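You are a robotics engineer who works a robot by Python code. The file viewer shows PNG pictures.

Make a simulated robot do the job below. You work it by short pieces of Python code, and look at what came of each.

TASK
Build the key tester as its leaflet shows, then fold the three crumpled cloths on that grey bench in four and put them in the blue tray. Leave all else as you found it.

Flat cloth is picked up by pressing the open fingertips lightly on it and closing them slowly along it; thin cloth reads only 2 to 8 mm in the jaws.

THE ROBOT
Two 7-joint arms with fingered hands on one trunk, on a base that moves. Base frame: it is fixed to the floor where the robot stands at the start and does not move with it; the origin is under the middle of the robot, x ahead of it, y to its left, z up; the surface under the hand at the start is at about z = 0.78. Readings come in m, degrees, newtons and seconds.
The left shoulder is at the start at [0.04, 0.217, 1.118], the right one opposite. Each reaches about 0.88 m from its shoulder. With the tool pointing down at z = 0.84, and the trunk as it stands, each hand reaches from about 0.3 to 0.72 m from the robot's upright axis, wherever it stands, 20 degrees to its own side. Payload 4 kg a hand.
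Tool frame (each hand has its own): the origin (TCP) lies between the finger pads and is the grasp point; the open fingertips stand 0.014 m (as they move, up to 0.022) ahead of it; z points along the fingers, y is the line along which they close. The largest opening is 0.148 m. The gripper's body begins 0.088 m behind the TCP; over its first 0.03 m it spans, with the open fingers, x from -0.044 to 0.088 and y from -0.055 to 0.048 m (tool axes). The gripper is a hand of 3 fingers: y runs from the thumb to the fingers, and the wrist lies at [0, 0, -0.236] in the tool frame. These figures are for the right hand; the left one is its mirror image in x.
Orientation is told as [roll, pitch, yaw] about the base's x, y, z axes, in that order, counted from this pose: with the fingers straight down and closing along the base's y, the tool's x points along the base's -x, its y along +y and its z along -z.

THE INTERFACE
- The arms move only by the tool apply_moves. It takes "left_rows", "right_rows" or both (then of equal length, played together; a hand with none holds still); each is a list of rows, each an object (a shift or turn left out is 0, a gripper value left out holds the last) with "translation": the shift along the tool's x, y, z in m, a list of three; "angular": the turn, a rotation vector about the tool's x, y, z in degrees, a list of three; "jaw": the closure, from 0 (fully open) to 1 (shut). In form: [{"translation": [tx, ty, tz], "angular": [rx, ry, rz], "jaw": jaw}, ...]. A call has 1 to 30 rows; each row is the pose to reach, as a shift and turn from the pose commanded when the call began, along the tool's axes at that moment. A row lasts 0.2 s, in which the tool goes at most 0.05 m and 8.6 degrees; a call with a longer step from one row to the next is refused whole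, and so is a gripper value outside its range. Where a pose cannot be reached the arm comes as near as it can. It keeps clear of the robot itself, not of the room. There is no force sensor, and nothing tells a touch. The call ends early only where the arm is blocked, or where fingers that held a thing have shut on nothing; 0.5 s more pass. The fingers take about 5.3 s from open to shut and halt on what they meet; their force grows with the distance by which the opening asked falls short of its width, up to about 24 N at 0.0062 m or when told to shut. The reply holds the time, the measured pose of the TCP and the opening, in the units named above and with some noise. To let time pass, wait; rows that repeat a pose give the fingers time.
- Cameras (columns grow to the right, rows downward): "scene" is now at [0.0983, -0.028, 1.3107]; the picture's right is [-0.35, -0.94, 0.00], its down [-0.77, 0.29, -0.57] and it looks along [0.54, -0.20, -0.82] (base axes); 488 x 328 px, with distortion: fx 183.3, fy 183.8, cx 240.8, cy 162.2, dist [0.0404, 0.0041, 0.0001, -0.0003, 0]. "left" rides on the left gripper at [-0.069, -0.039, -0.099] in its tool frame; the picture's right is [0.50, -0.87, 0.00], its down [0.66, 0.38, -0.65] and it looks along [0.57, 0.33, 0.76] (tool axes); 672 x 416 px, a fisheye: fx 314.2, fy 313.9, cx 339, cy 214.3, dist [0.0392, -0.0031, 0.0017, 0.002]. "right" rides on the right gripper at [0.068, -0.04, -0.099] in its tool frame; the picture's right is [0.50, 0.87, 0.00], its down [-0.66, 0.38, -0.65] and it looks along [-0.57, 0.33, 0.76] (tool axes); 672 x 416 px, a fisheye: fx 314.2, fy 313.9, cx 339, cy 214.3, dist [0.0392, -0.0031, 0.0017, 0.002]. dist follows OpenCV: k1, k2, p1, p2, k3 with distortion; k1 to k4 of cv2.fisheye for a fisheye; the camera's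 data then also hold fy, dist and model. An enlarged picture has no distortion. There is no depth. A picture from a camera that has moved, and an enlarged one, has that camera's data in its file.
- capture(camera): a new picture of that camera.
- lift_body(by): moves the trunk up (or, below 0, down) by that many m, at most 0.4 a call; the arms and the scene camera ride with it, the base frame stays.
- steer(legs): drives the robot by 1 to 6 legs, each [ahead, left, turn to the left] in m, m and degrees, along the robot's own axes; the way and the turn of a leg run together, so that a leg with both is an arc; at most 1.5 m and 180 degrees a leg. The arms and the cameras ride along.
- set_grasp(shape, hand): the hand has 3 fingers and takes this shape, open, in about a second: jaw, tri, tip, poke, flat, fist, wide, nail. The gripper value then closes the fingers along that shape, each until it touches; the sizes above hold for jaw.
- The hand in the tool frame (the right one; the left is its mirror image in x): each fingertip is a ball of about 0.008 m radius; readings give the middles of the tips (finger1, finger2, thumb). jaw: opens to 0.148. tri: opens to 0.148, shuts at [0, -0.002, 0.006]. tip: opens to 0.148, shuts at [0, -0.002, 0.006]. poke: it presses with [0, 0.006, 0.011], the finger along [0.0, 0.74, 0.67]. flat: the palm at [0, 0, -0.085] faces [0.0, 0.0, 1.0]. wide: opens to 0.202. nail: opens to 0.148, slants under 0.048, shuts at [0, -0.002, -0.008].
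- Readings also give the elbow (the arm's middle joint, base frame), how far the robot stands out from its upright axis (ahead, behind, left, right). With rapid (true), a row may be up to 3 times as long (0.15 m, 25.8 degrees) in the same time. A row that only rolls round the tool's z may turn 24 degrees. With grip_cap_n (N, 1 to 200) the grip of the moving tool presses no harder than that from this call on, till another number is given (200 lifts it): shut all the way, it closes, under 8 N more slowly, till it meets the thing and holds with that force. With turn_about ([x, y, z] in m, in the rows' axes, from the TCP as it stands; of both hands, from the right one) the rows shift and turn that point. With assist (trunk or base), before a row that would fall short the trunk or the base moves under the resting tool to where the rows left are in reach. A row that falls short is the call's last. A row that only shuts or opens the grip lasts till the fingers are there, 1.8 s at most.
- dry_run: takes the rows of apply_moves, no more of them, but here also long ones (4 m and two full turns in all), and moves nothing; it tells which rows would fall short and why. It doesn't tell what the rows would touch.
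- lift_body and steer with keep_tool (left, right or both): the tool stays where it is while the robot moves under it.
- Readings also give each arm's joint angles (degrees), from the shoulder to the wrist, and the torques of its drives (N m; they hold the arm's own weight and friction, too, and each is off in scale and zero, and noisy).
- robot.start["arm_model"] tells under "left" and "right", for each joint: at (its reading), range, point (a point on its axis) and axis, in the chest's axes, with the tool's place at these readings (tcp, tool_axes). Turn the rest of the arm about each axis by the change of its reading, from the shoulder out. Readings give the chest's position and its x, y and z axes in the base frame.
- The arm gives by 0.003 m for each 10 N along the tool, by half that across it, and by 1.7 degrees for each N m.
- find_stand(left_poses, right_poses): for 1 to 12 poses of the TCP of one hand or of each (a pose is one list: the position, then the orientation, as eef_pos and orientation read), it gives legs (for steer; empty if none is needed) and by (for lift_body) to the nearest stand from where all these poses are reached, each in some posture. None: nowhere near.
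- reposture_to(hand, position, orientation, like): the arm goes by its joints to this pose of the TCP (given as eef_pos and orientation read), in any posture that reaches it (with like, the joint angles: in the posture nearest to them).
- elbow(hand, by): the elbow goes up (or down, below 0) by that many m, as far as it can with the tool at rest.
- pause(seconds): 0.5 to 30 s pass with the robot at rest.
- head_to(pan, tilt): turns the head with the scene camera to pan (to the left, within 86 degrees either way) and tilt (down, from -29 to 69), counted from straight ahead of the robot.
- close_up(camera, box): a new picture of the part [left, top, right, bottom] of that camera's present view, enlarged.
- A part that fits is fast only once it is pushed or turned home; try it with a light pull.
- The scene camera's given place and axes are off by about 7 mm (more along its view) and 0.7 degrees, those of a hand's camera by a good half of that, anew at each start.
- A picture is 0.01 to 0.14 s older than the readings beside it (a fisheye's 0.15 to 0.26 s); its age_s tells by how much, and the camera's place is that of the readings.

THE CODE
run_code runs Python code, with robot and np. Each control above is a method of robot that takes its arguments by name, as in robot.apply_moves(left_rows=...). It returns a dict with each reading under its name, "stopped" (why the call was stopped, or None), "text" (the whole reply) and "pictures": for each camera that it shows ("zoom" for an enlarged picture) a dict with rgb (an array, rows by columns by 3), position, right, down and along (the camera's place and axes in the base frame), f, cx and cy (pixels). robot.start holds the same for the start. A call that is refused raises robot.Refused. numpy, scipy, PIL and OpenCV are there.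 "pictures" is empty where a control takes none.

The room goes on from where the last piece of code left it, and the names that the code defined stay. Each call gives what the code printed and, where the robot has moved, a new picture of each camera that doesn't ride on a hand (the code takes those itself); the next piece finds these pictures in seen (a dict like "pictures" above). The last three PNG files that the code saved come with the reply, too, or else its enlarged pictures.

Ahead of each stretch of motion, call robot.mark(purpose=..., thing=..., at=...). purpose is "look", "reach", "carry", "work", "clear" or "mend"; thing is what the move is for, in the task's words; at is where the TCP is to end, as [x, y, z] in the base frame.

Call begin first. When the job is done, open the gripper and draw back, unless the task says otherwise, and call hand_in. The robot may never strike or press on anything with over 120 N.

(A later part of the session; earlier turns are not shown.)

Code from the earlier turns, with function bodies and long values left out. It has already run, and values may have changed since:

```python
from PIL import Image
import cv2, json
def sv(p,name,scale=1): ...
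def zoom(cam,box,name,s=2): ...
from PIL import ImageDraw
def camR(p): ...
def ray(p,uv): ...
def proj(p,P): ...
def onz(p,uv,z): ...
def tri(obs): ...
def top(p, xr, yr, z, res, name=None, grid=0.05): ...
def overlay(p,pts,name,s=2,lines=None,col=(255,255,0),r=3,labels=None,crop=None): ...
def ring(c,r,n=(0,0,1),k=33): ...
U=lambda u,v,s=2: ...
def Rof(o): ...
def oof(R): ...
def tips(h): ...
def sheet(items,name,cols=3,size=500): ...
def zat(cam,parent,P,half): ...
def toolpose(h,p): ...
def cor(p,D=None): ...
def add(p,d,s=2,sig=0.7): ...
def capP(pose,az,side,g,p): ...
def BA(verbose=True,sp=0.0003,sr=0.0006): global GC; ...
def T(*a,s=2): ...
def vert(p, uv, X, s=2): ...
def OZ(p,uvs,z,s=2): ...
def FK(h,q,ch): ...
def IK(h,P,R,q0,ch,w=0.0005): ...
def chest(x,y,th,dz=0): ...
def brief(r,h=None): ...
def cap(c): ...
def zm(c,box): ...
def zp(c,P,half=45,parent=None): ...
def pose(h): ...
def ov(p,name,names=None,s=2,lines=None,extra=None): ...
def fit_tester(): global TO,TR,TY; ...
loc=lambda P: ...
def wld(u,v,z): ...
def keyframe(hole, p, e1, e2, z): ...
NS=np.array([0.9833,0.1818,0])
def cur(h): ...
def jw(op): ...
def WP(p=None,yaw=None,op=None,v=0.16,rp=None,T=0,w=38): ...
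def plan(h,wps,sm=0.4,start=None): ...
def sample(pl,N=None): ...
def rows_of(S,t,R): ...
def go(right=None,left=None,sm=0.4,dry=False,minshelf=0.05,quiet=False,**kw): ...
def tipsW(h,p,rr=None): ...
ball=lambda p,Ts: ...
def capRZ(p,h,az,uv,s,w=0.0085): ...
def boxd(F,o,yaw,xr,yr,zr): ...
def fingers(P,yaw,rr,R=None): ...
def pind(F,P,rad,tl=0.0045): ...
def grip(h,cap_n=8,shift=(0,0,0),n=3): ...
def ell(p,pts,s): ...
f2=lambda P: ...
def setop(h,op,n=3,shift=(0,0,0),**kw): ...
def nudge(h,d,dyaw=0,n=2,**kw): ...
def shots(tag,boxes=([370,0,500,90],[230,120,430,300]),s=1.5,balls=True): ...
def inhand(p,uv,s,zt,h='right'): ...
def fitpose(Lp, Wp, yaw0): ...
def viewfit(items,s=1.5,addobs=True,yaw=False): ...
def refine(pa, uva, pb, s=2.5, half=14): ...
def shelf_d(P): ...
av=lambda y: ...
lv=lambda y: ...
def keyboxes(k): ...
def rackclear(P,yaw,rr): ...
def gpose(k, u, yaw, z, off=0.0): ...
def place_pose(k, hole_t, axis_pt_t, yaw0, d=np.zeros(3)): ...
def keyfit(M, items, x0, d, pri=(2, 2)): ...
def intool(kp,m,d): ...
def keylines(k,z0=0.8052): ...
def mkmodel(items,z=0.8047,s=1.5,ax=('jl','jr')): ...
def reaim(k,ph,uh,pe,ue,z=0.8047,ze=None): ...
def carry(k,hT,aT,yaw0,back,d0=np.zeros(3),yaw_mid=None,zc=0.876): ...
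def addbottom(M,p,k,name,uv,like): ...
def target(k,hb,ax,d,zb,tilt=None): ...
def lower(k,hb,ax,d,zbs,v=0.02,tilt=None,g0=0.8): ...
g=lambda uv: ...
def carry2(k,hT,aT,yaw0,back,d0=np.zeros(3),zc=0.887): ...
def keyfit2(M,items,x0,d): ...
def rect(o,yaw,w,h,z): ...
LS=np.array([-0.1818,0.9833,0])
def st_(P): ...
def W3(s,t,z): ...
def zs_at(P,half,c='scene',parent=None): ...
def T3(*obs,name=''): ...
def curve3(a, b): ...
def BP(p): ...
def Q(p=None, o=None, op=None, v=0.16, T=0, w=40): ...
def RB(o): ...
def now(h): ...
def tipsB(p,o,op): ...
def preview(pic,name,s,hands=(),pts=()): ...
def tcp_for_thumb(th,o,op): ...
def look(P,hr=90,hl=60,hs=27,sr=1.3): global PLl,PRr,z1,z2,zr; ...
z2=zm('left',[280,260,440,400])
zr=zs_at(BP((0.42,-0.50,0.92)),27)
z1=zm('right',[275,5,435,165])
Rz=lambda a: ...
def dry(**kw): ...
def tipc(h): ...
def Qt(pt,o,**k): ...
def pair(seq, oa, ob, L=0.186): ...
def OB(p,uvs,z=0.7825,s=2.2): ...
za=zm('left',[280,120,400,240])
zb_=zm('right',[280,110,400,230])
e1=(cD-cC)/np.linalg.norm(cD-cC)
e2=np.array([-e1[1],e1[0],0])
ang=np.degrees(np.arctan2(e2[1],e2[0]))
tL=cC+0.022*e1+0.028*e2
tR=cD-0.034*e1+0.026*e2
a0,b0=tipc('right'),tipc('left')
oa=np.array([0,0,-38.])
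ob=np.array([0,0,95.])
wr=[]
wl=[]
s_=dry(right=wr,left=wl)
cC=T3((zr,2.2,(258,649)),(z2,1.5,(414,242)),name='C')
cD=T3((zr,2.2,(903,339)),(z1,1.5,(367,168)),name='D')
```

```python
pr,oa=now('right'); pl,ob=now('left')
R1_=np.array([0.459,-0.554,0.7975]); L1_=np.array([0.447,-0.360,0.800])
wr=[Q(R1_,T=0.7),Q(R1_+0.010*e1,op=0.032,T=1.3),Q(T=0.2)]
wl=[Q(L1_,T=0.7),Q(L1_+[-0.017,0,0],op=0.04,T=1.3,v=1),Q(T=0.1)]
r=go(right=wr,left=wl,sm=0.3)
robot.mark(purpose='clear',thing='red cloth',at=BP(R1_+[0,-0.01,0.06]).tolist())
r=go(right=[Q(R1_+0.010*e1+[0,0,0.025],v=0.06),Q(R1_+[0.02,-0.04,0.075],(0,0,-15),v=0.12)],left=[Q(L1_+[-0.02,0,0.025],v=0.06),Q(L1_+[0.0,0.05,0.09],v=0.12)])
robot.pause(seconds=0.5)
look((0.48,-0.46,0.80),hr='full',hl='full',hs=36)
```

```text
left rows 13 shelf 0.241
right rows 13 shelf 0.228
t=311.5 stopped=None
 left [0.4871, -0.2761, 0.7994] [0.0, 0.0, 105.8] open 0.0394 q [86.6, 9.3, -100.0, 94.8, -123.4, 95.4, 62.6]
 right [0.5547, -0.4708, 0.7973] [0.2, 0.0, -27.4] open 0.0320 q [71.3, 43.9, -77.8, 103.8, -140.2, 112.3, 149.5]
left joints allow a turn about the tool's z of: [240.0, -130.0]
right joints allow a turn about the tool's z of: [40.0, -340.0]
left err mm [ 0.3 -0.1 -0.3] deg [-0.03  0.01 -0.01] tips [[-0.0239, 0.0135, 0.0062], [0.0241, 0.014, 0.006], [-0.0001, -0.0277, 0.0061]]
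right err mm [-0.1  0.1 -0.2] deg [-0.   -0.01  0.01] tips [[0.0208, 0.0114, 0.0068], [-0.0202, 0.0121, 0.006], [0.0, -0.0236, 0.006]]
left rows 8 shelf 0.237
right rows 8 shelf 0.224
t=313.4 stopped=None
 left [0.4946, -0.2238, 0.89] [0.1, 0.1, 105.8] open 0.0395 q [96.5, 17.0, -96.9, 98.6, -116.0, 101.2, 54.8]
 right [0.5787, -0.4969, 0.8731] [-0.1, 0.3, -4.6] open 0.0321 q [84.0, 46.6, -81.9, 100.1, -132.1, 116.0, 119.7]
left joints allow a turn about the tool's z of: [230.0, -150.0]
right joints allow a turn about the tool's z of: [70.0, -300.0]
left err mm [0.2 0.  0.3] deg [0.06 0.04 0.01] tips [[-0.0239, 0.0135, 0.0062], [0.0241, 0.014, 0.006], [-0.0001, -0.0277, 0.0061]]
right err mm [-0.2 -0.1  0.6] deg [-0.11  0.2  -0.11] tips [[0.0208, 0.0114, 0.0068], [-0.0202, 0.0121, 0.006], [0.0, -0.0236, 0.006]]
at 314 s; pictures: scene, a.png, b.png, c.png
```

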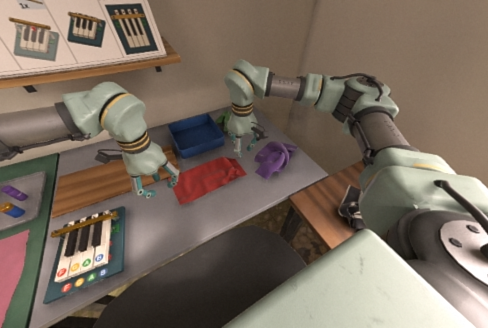

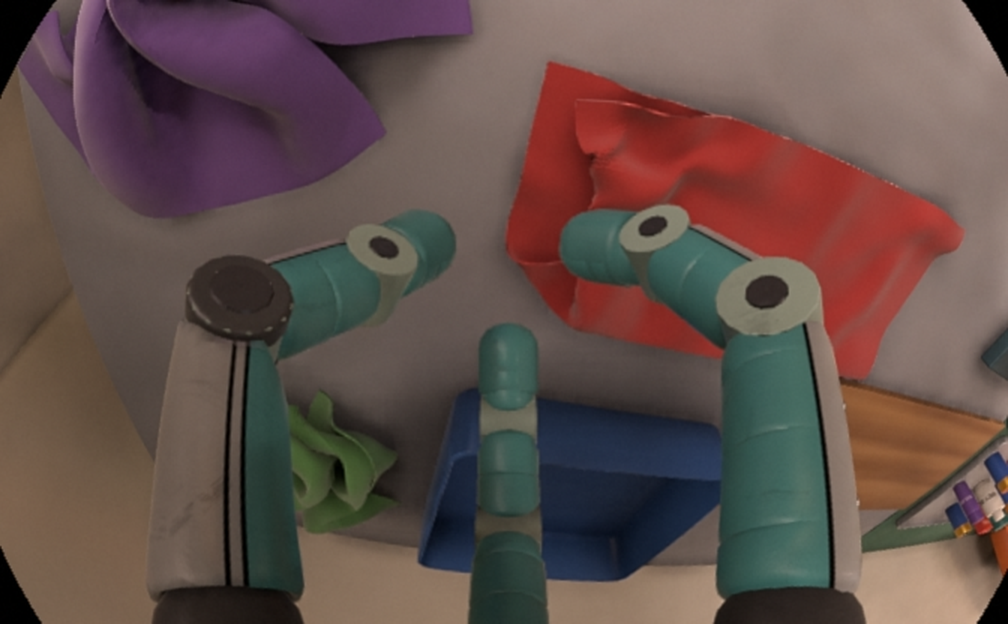

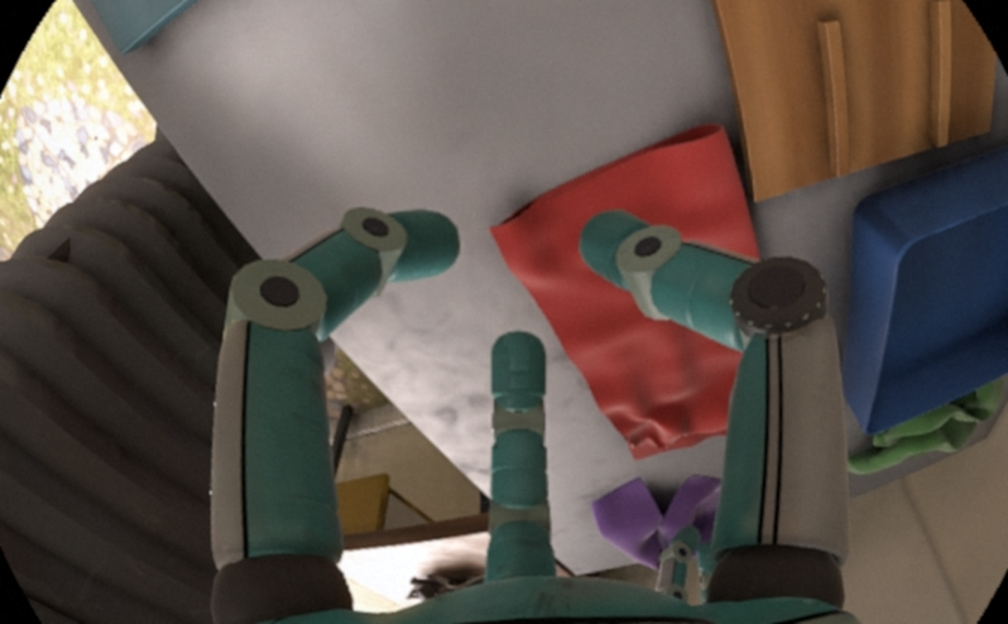

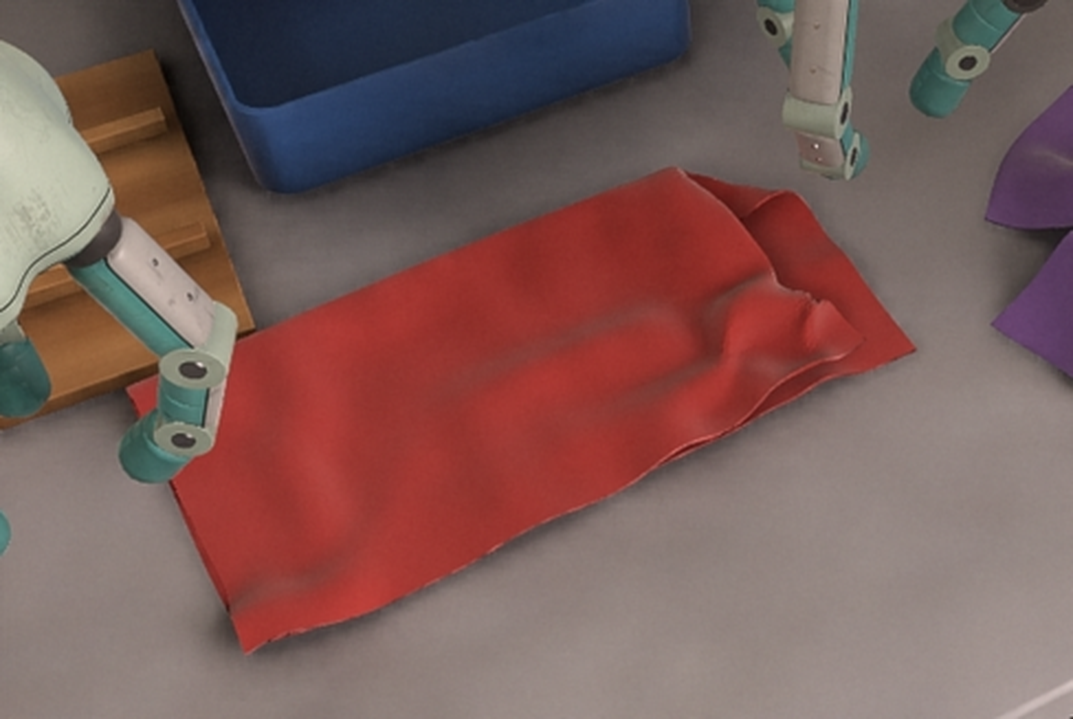

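```python
za=zm('right',[320,30,480,230]); sv(za,'a.png',1.5)
def topB(p,sr,tr,z=0.784,res=0.0003,name='b.png',grid=0.02):
    ss=np.arange(sr[1],sr[0],-res); tt=np.arange(tr[1],tr[0],-res); S_,T_=np.meshgrid(ss,tt,indexing='ij')
    X=S_.ravel()[:,None]*NS+T_.ravel()[:,None]*LS+[0,0,z]; uv=proj(cor(p),X).astype(np.float32)
    im=Image.fromarray(cv2.remap(p['rgb'],uv[:,0].reshape(S_.shape),uv[:,1].reshape(S_.shape),cv2.INTER_CUBIC)); dr=ImageDraw.Draw(im,'RGBA')
    for s in np.arange(np.ceil(sr[0]/grid)*grid,sr[1],grid):
        v=(sr[1]-s)/res; dr.line([(0,v),(im.width,v)],fill=(255,255,0,50)); dr.text((2,v-10),'%.2f'%s,fill=(255,255,0,255))
    for t in np.arange(np.ceil(tr[0]/grid)*grid,tr[1],grid):
        u=(tr[1]-t)/res; dr.line([(u,0),(u,im.height)],fill=(255,255,0,50)); dr.text((u+2,2),'%.2f'%t,fill=(255,255,0,255))
    im.save(name)
topB(zr,(0.39,0.61),(-0.62,-0.30))
zb_=zm('left',[315,70,515,190]); sv(zb_,'c.png',1.5)
```

```text
at 314 s; pictures: a.png, b.png, c.png
```

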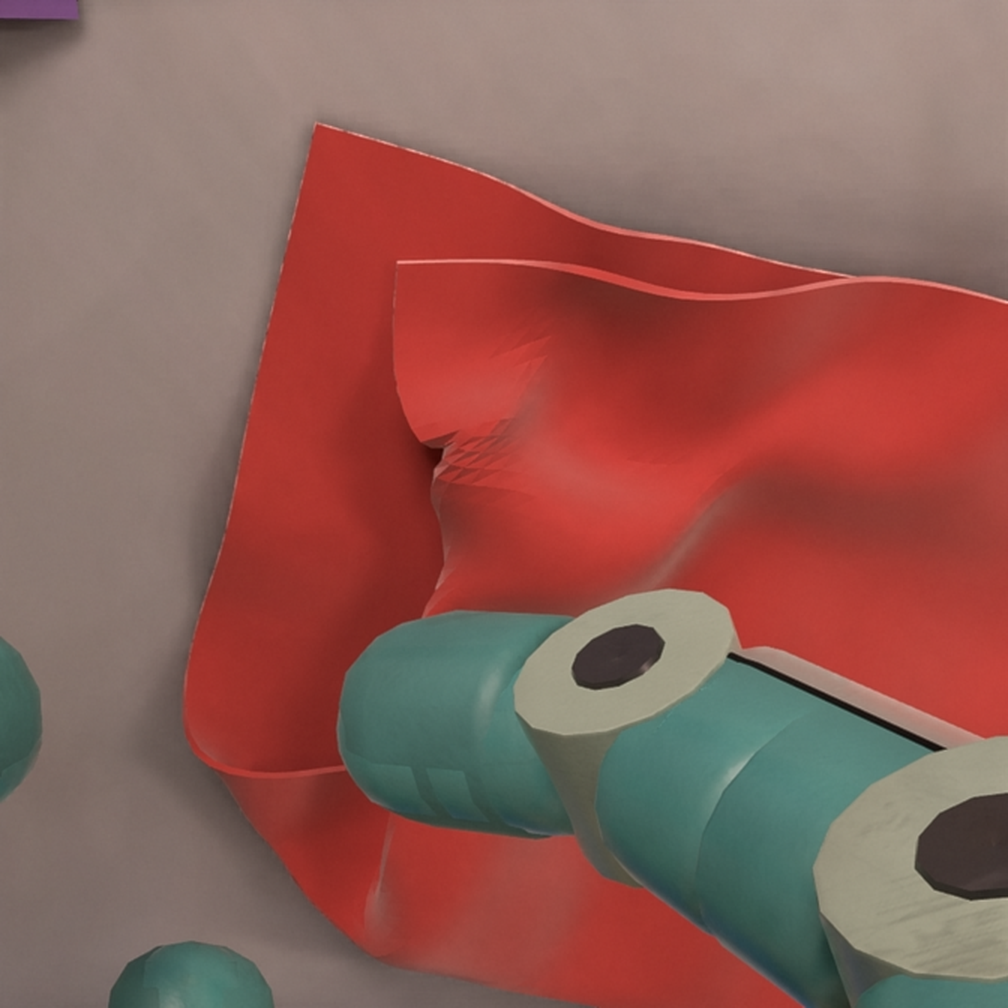

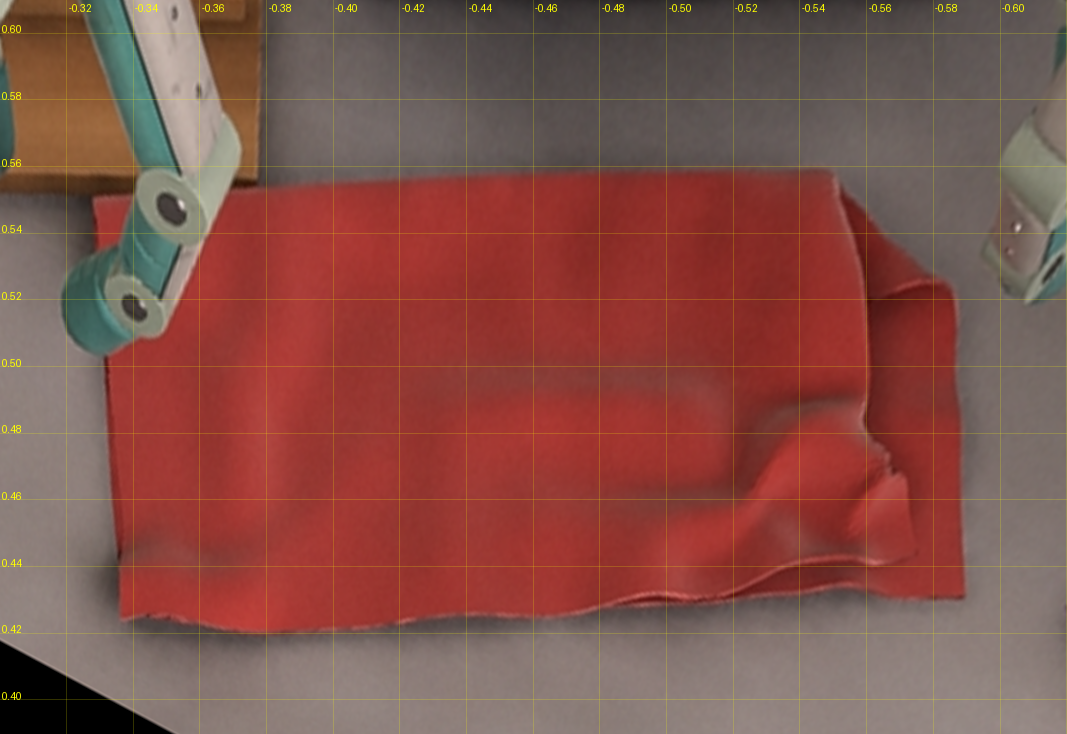

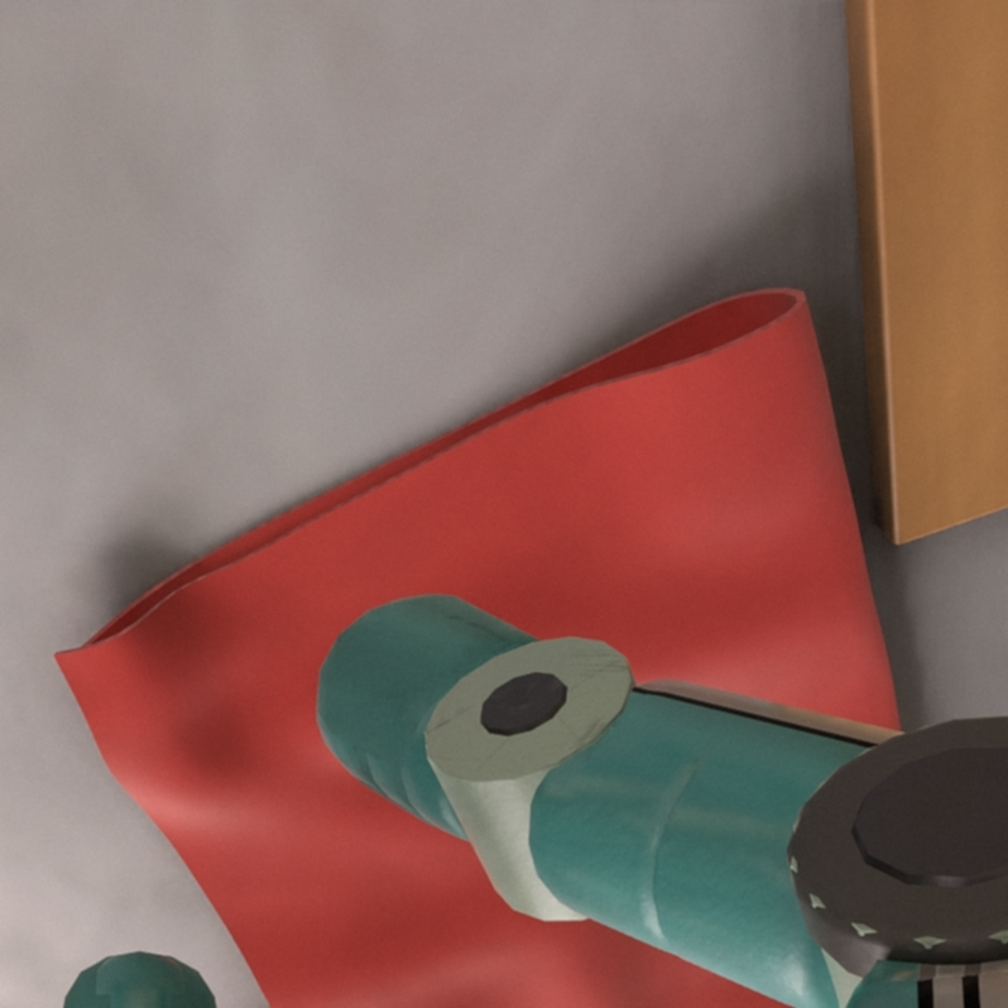

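```python
oW=(25,0,30); opW=0.032; dW=av(-52)
th0=np.array([0.526,-0.566,0.7915])
P0=tcp_for_thumb(th0,oW,opW); print(P0,tipsB(P0,oW,opW))
pinP=np.array([0.458,-0.415,0.7975])
wr=[Q(P0+[0,0,0.025],oW,v=0.08,T=1.4),Q(P0,v=0.035)]
wl=[Q(pinP+[0,0,0.025],(0,0,95),v=0.1,T=1.4),Q(pinP,v=0.035)]
s_=dry(right=wr,left=wl); print(s_)
if s_.startswith('every'):
    robot.mark(purpose='work',thing='red cloth',at=BP(P0+0.045*dW).tolist())
    r=go(right=wr,left=wl,sm=0.3)
    robot.pause(seconds=0.5)
    look((0.52,-0.56,0.79),hr=100,hl=0,hs=30)
```

```text
[ 0.5163 -0.5493  0.8069] [[ 0.4917 -0.5481  0.8067]
 [ 0.5277 -0.5274  0.8067]
 [ 0.526  -0.566   0.7915]]
every row is in reach
left rows 13 shelf 0.23
right rows 13 shelf 0.186
t=317.1 stopped=None
 left [0.5236, -0.325, 0.7971] [0.2, -0.1, 105.4] open 0.0395 q [86.5, -0.3, -100.4, 79.5, -120.3, 94.8, 56.5]
 right [0.6074, -0.446, 0.807] [24.9, -0.1, 40.8] open 0.0321 q [75.6, 38.2, -80.3, 70.6, -108.9, 104.2, 57.3]
left joints allow a turn about the tool's z of: [230.0, -140.0]
right joints allow a turn about the tool's z of: [120.0, -230.0]
left err mm [-0.8  0.1 -0.2] deg [ 0.06 -0.14 -0.11] tips [[-0.0239, 0.0135, 0.0062], [0.0241, 0.014, 0.006], [-0.0001, -0.0277, 0.0061]]
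right err mm [0.1 0.  0.1] deg [-0.16 -0.2   0.31] tips [[0.0208, 0.0114, 0.0068], [-0.0202, 0.0121, 0.006], [0.0, -0.0236, 0.006]]
at 318 s; pictures: scene, a.png, c.png
```

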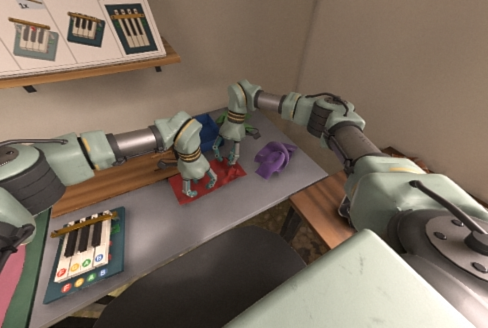

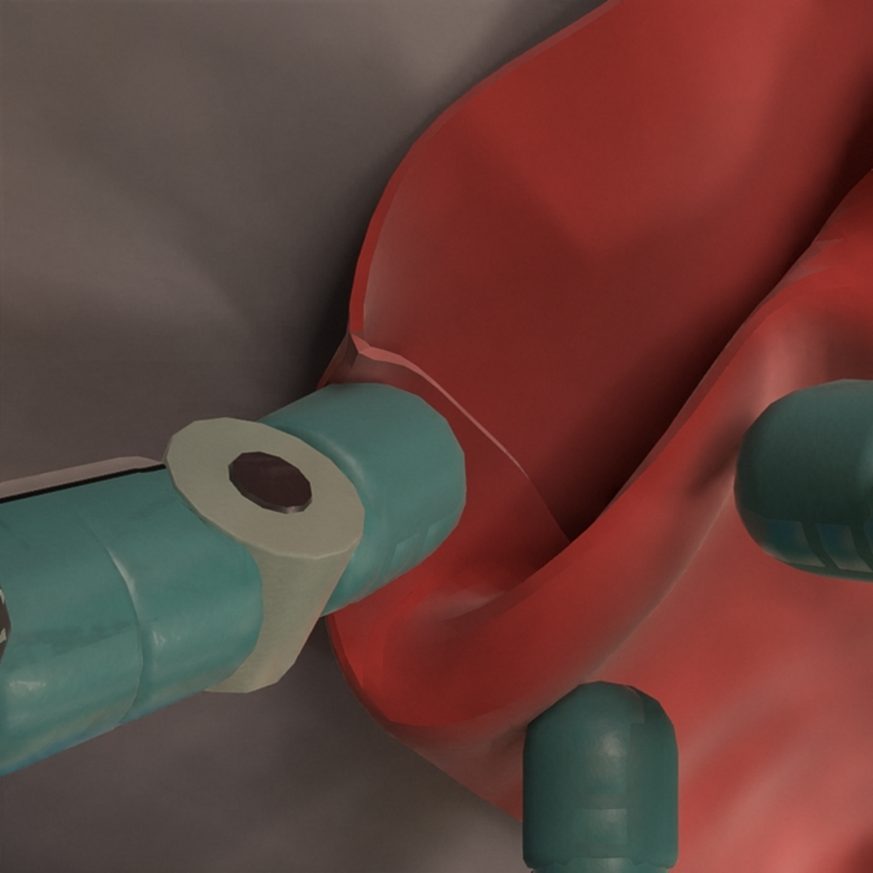

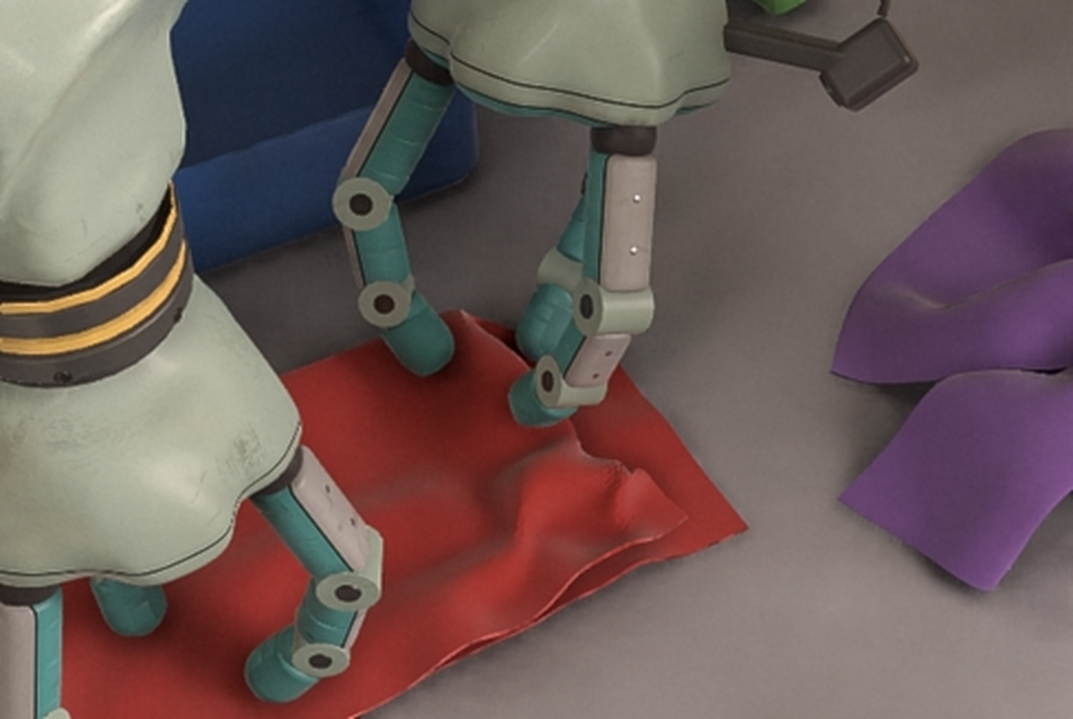

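```python
pr,_=now('right'); pl,_=now('left')
r=go(right=[Q(pr-[0,0,0.0028],v=0.012),Q(T=0.1)],left=[Q(pl-[0,0,0.003],v=0.012),Q(T=0.1)],sm=0.2)
print(r['right_joint torques'],r['left_joint torques'])
pr,_=now('right')
r=go(right=[Q(pr+0.04*dW,v=0.035)],sm=0.3); print(r['right_joint torques'])
robot.pause(seconds=0.5)
look((0.52,-0.56,0.79),hr=130,hl=0,hs=30)
```

```text
left rows 3 shelf 0.236
right rows 3 shelf 0.193
t=318.8 stopped=None
 left [0.5238, -0.3252, 0.7962] [0.2, -0.1, 105.4] open 0.0401 q [86.3, -0.4, -100.4, 79.1, -120.2, 94.7, 56.2]
 right [0.607, -0.4461, 0.8054] [24.8, -0.2, 40.8] open 0.0322 q [75.4, 38.2, -80.3, 70.5, -109.0, 104.0, 57.3]
left joints allow a turn about the tool's z of: [230.0, -140.0]
right joints allow a turn about the tool's z of: [120.0, -230.0]
left err mm [ 0.3 -0.3  2.1] deg [ 0.03  0.01 -0.01] tips [[-0.0239, 0.0135, 0.0062], [0.0241, 0.014, 0.006], [-0.0001, -0.0277, 0.0061]]
right err mm [-0.3 -0.4  1.3] deg [-0.11 -0.06 -0.01] tips [[0.0208, 0.0114, 0.0068], [-0.0202, 0.0121, 0.006], [0.0005, -0.0226, 0.0052]]
[16.19, 1.63, 5.33, 2.04, 0.2, 0.24, -0.06] [14.35, 0.78, 6.07, -2.04, -0.38, -0.1, -0.24]
right rows 8 shelf 0.194
t=321.1 stopped=None
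 right [0.6373, -0.4725, 0.8055] [24.9, -0.1, 40.8] open 0.0334 q [77.6, 36.1, -82.7, 58.6, -108.1, 107.0, 46.5]
right joints allow a turn about the tool's z of: [130.0, -210.0]
right err mm [0.3 0.2 0.1] deg [0.08 0.05 0.02] tips [[0.0208, 0.0114, 0.0068], [-0.0202, 0.0121, 0.006], [-0.0001, -0.026, 0.0055]]
[17.2, 2.28, 4.53, 1.94, -0.09, -0.09, 0.01]
at 322 s; pictures: scene, a.png, c.png
```

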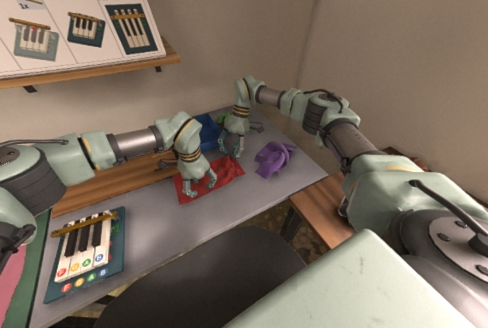

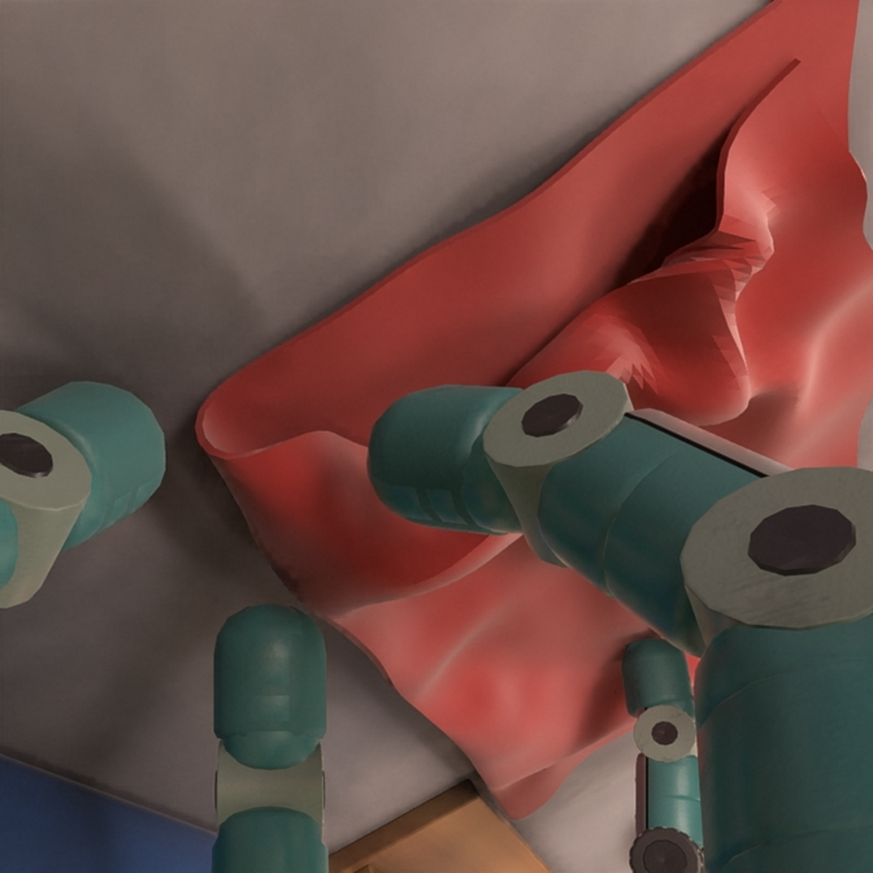

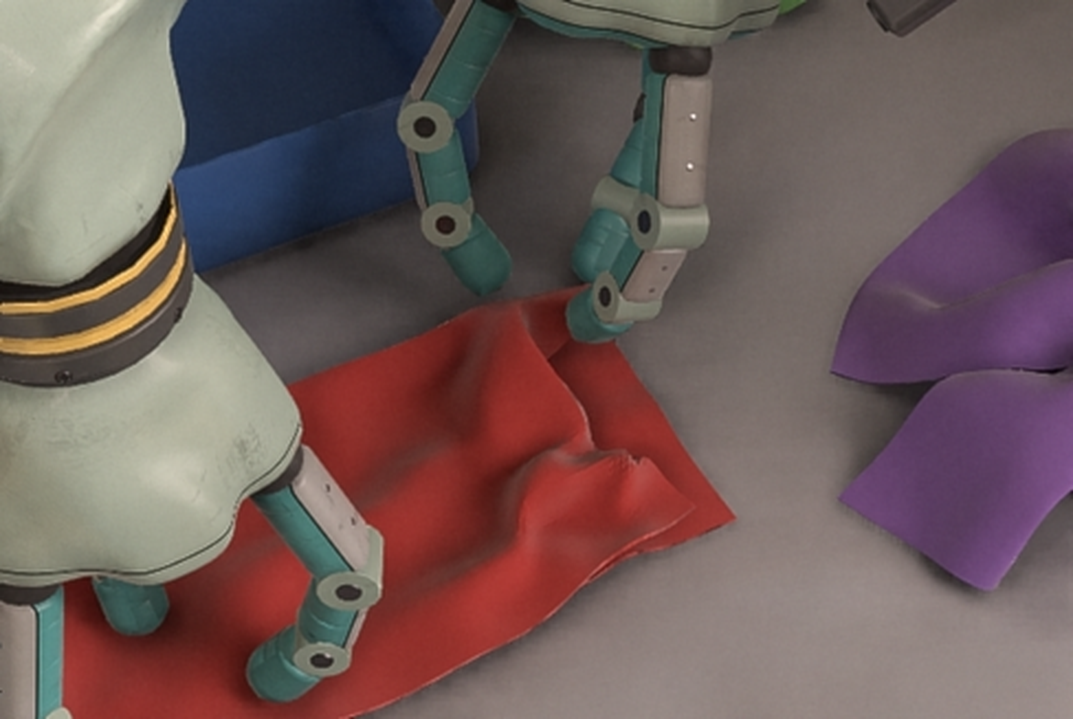

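```python
zr2=zs_at(BP((0.51,-0.54,0.785)),27); topB(zr2,(0.41,0.60),(-0.63,-0.44),z=0.786,res=0.0002,name='b.png')
za=zm('right',[230,110,420,300]); sv(za,'a.png',1.5)
print(T3((zr,2.2,(547,360)),(z1,1.3,(400,450))))
```

```text
[ 0.5181 -0.5637  0.7893] err mm [0.7 0.7]
[ 0.5181 -0.5637  0.7893]
at 322 s; pictures: b.png, a.png
```

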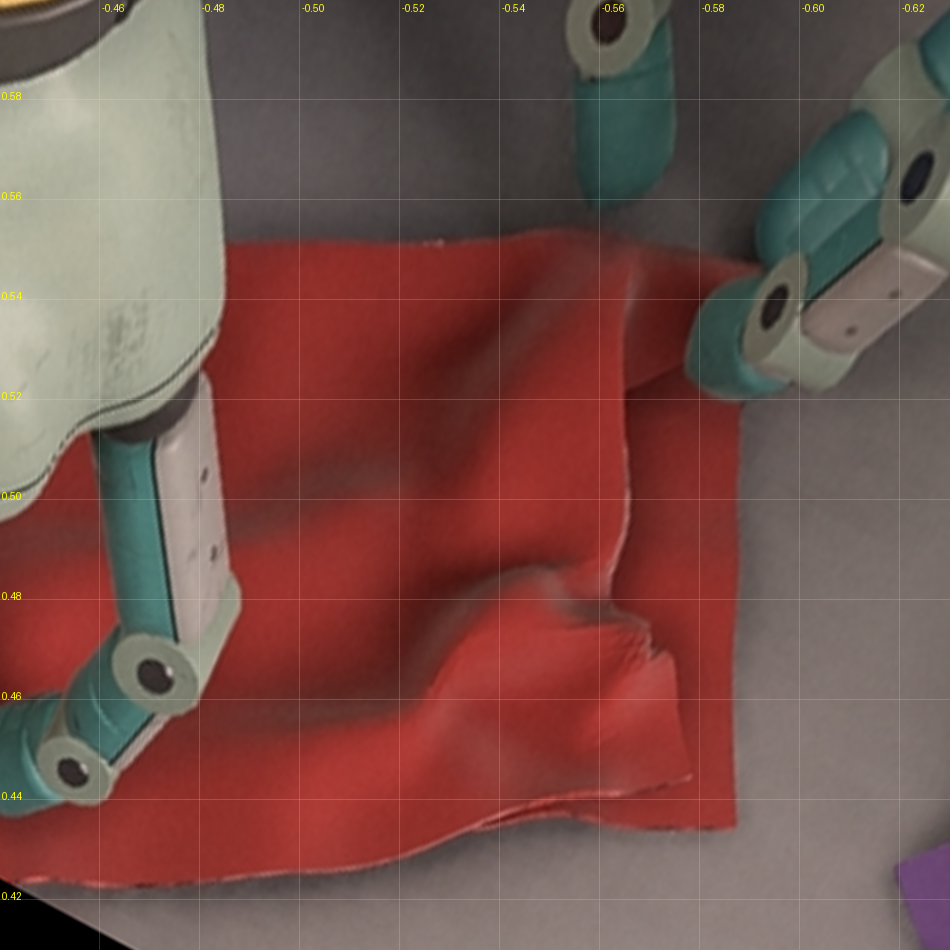

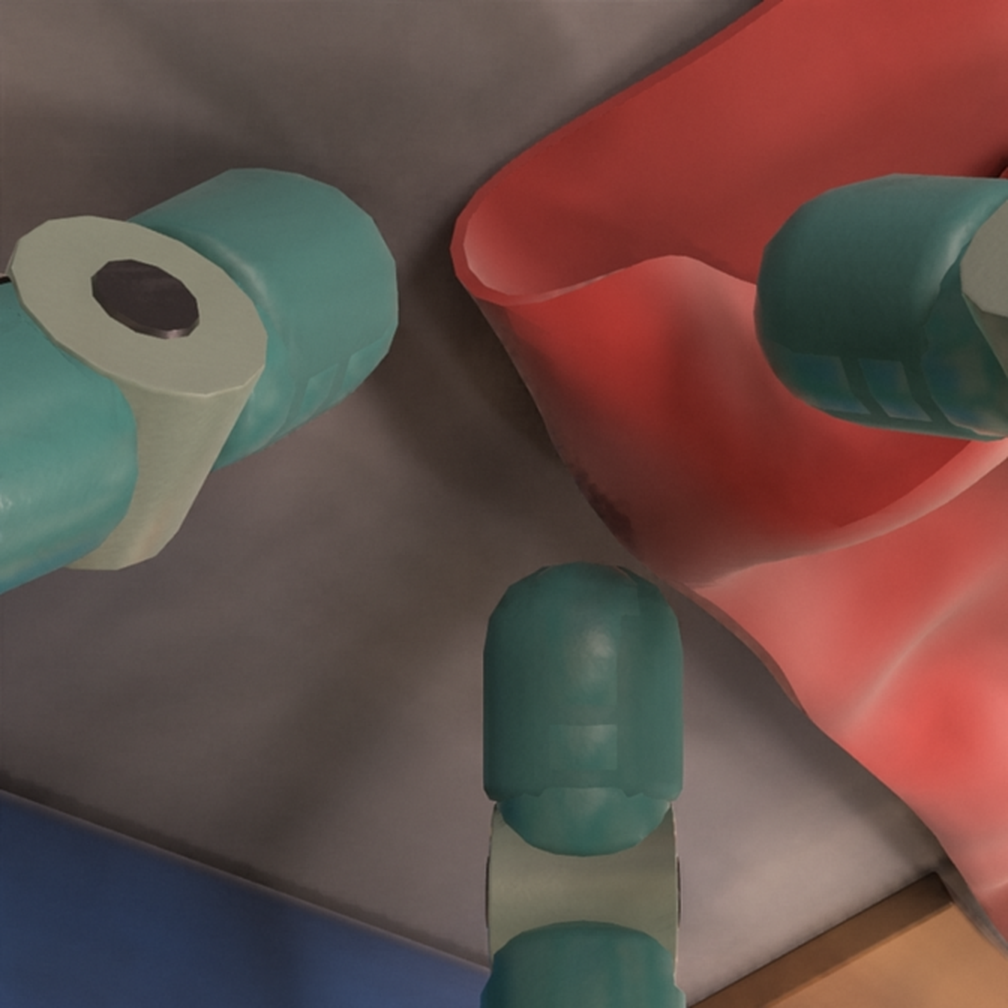

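```python
pr,_=now('right'); zc=pr[2]
P0=tcp_for_thumb([0.525,-0.567,0.79],oW,opW); P0[2]=zc
dW=av(-80)
wr=[Q(pr+[0,0,0.016],v=0.05),Q(P0+[0,0,0.017],v=0.08),Q(P0,v=0.04),Q(T=0.2),Q(P0+0.034*dW,v=0.035),Q(P0+0.04*dW+[0,0,0.05],v=0.08)]
r=go(right=wr,sm=0.25)
robot.pause(seconds=0.5)
look((0.50,-0.54,0.79),hr=130,hl=0,hs=30)
```

```text
right rows 17 shelf 0.189
t=325.5 stopped=None
 right [0.6203, -0.4845, 0.8542] [24.9, -0.1, 40.8] open 0.0318 q [81.7, 41.3, -82.6, 68.0, -107.6, 110.6, 50.4]
right joints allow a turn about the tool's z of: [140.0, -220.0]
right err mm [-0.2 -0.1 -1.3] deg [0.13 0.01 0.02] tips [[0.0208, 0.0114, 0.0068], [-0.0202, 0.0121, 0.006], [-0.0006, -0.024, 0.0057]]
at 326 s; pictures: scene, a.png, c.png
```

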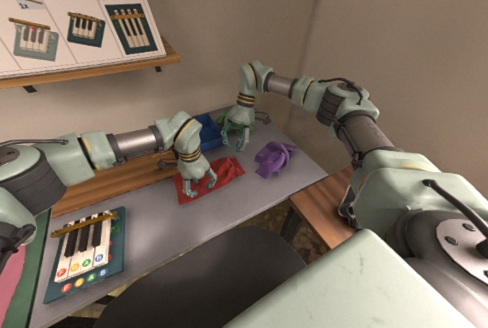

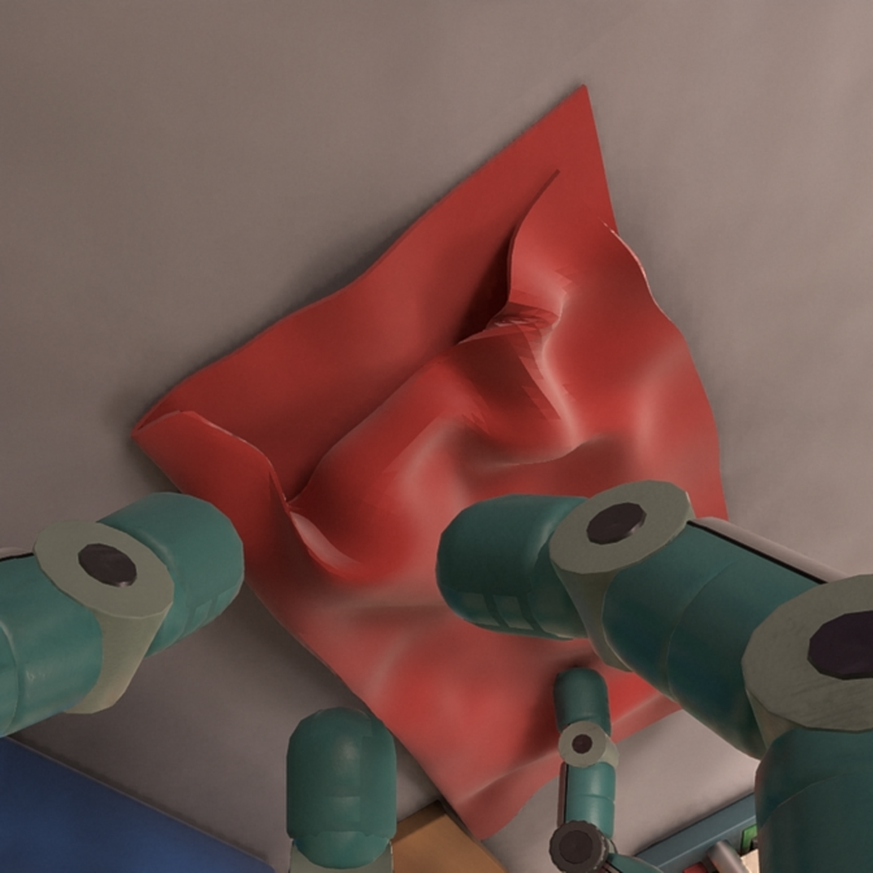

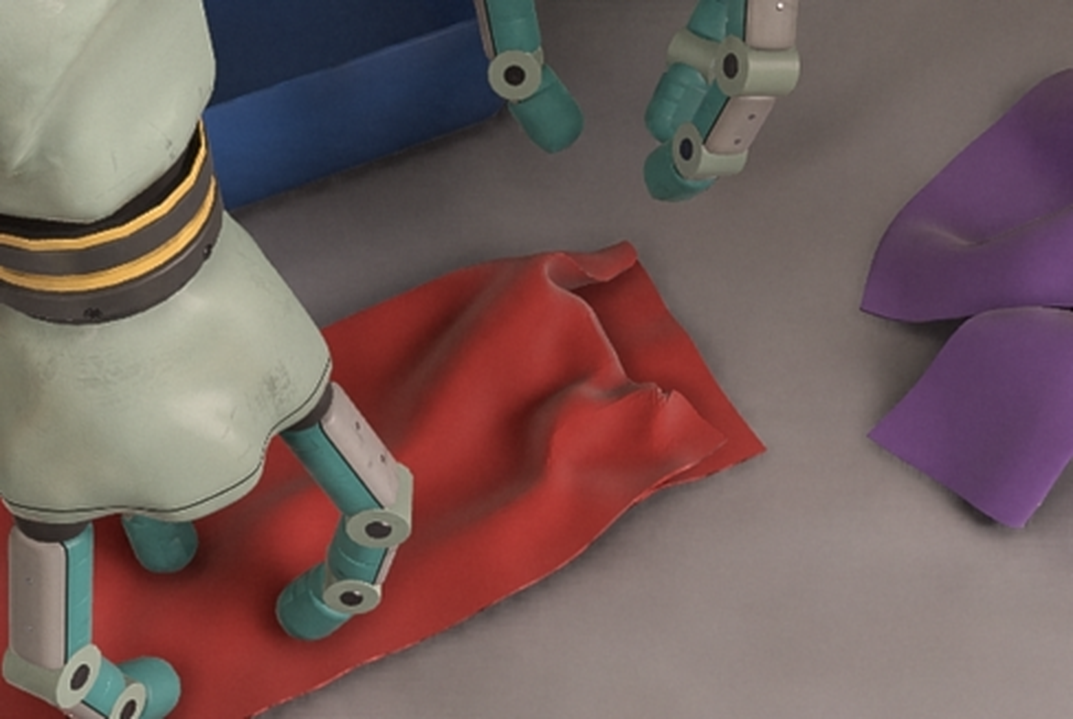

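```python
pl,_=now('left')
oF=(0,0,3); opF=0.044
pF=np.array([0.481,-0.342,0.83])
wl=[Q(pl+[0,0,0.03],v=0.08),Q((0.46,-0.30,0.89),v=0.18),Q((0.46,-0.15,0.96),(0,0,100),op=0.06,v=0.18)]
pr,_=now('right')
wr=[Q(pr+[0,0,0.01],T=0.7),Q(pF+[0,-0.04,0.03],oF,op=opF,v=0.14),Q(pF,v=0.08)]
s_=dry(right=wr,left=wl); print(s_)
if s_.startswith('every'):
    robot.mark(purpose='reach',thing='red cloth',at=BP(pF-[0,0,0.035]).tolist())
    r=go(right=wr,left=wl)
    robot.pause(seconds=0.5)
    look((0.48,-0.44,0.79),hr='full',hl='full',hs=38)
    topB(zr,(0.39,0.61),(-0.62,-0.30),name='b.png')
```

```text
every row is in reach
left rows 17 shelf 0.224
right rows 17 shelf 0.169
t=330.8 stopped=None
 left [0.4786, -0.0646, 0.9574] [-0.1, 0.0, 110.4] open 0.0596 q [106.9, 38.4, -99.8, 103.7, -111.0, 106.1, 40.1]
 right [0.5349, -0.2482, 0.83] [0.2, 0.3, 13.7] open 0.0421 q [81.9, 12.6, -86.6, 86.7, -133.9, 110.9, 124.8]
left joints allow a turn about the tool's z of: [210.0, -160.0]
right joints allow a turn about the tool's z of: [60.0, -310.0]
left err mm [ 0.5 -0.5 -2.3] deg [-0.25  0.04 -0.03] tips [[-0.0333, 0.0192, 0.006], [0.0333, 0.0193, 0.006], [0.0004, -0.0385, 0.0055]]
right err mm [-0.   0.3 -0. ] deg [0.18 0.25 0.23] tips [[0.0264, 0.0144, 0.0059], [-0.0266, 0.0147, 0.0064], [0.0002, -0.0301, 0.005]]
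at 331 s; pictures: scene, a.png, c.png, b.png
```

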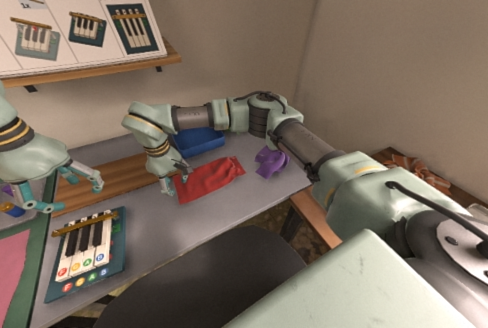

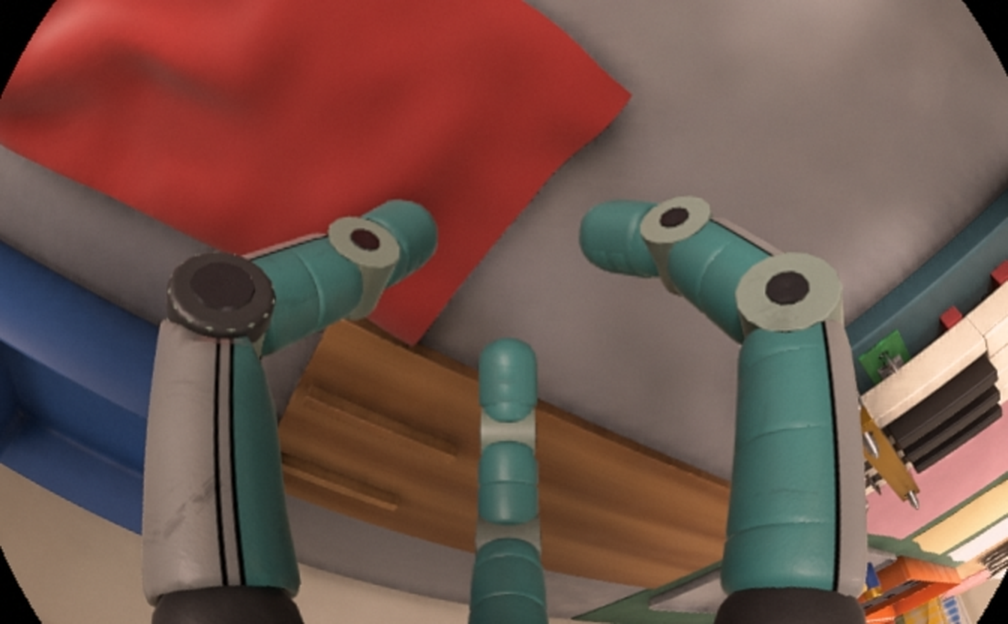

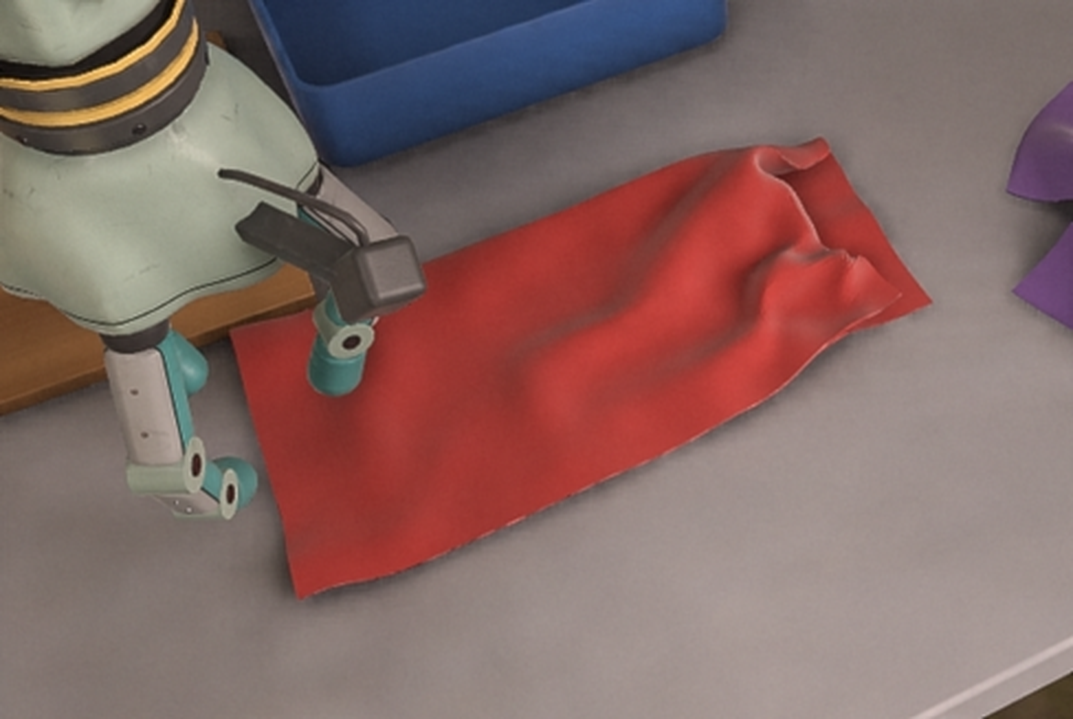

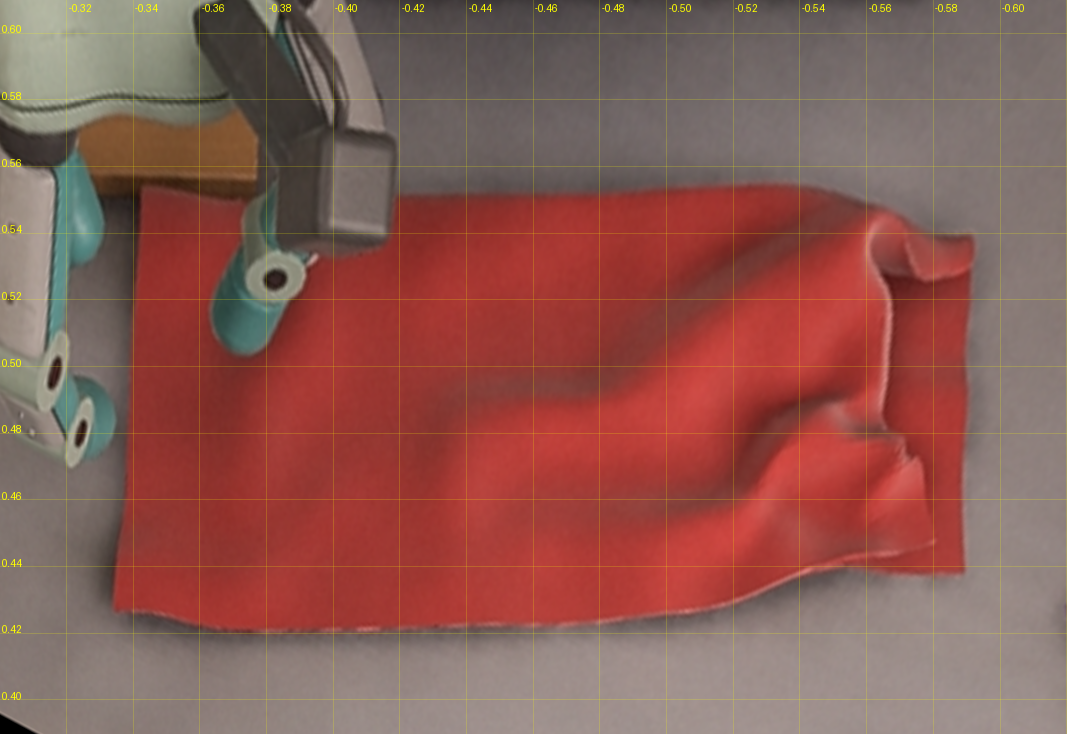

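```python
oF=(0,0,-3); pF=np.array([0.482,-0.348,0.7935])
r=go(right=[Q(pF+[0,0,0.012],oF,v=0.06),Q(pF,v=0.025),Q(T=0.1)],sm=0.25)
pr,_=now('right')
r=go(right=[Q(pr-0.017*lv(-3),op=0.004,T=1.7),Q(op=0,T=0.2),Q(T=0.3)],sm=0.2,grip_cap_n=15)
robot.pause(seconds=0.5)
look((0.485,-0.37,0.79),hr=110,hl=60,hs=30)
```

```text
right rows 7 shelf 0.206
t=333.2 stopped=None
 right [0.5373, -0.2544, 0.7958] [-0.4, 0.1, 7.1] open 0.0437 q [78.0, 12.8, -86.9, 85.8, -137.1, 109.2, 131.1]
right joints allow a turn about the tool's z of: [60.0, -310.0]
right err mm [ 0.1 -0.2  2.4] deg [-0.43 -0.02 -0.33] tips [[0.0264, 0.0144, 0.0059], [-0.0266, 0.0147, 0.0064], [0.0002, -0.0301, 0.005]]
right rows 12 shelf 0.213
t=336.0 stopped=None
 right [0.5391, -0.2704, 0.7958] [-0.1, 0.0, 7.2] open 0.0163 q [77.8, 15.5, -86.8, 88.1, -136.9, 108.9, 130.8]
right joints allow a turn about the tool's z of: [60.0, -310.0]
right err mm [-0.1  0.9  0. ] deg [ 0.26 -0.04  0.09] tips [[0.0069, 0.0042, 0.0009], [-0.0053, 0.0036, 0.0017], [-0.0005, -0.0108, 0.0028]]
at 337 s; pictures: scene, a.png, b.png, c.png
```

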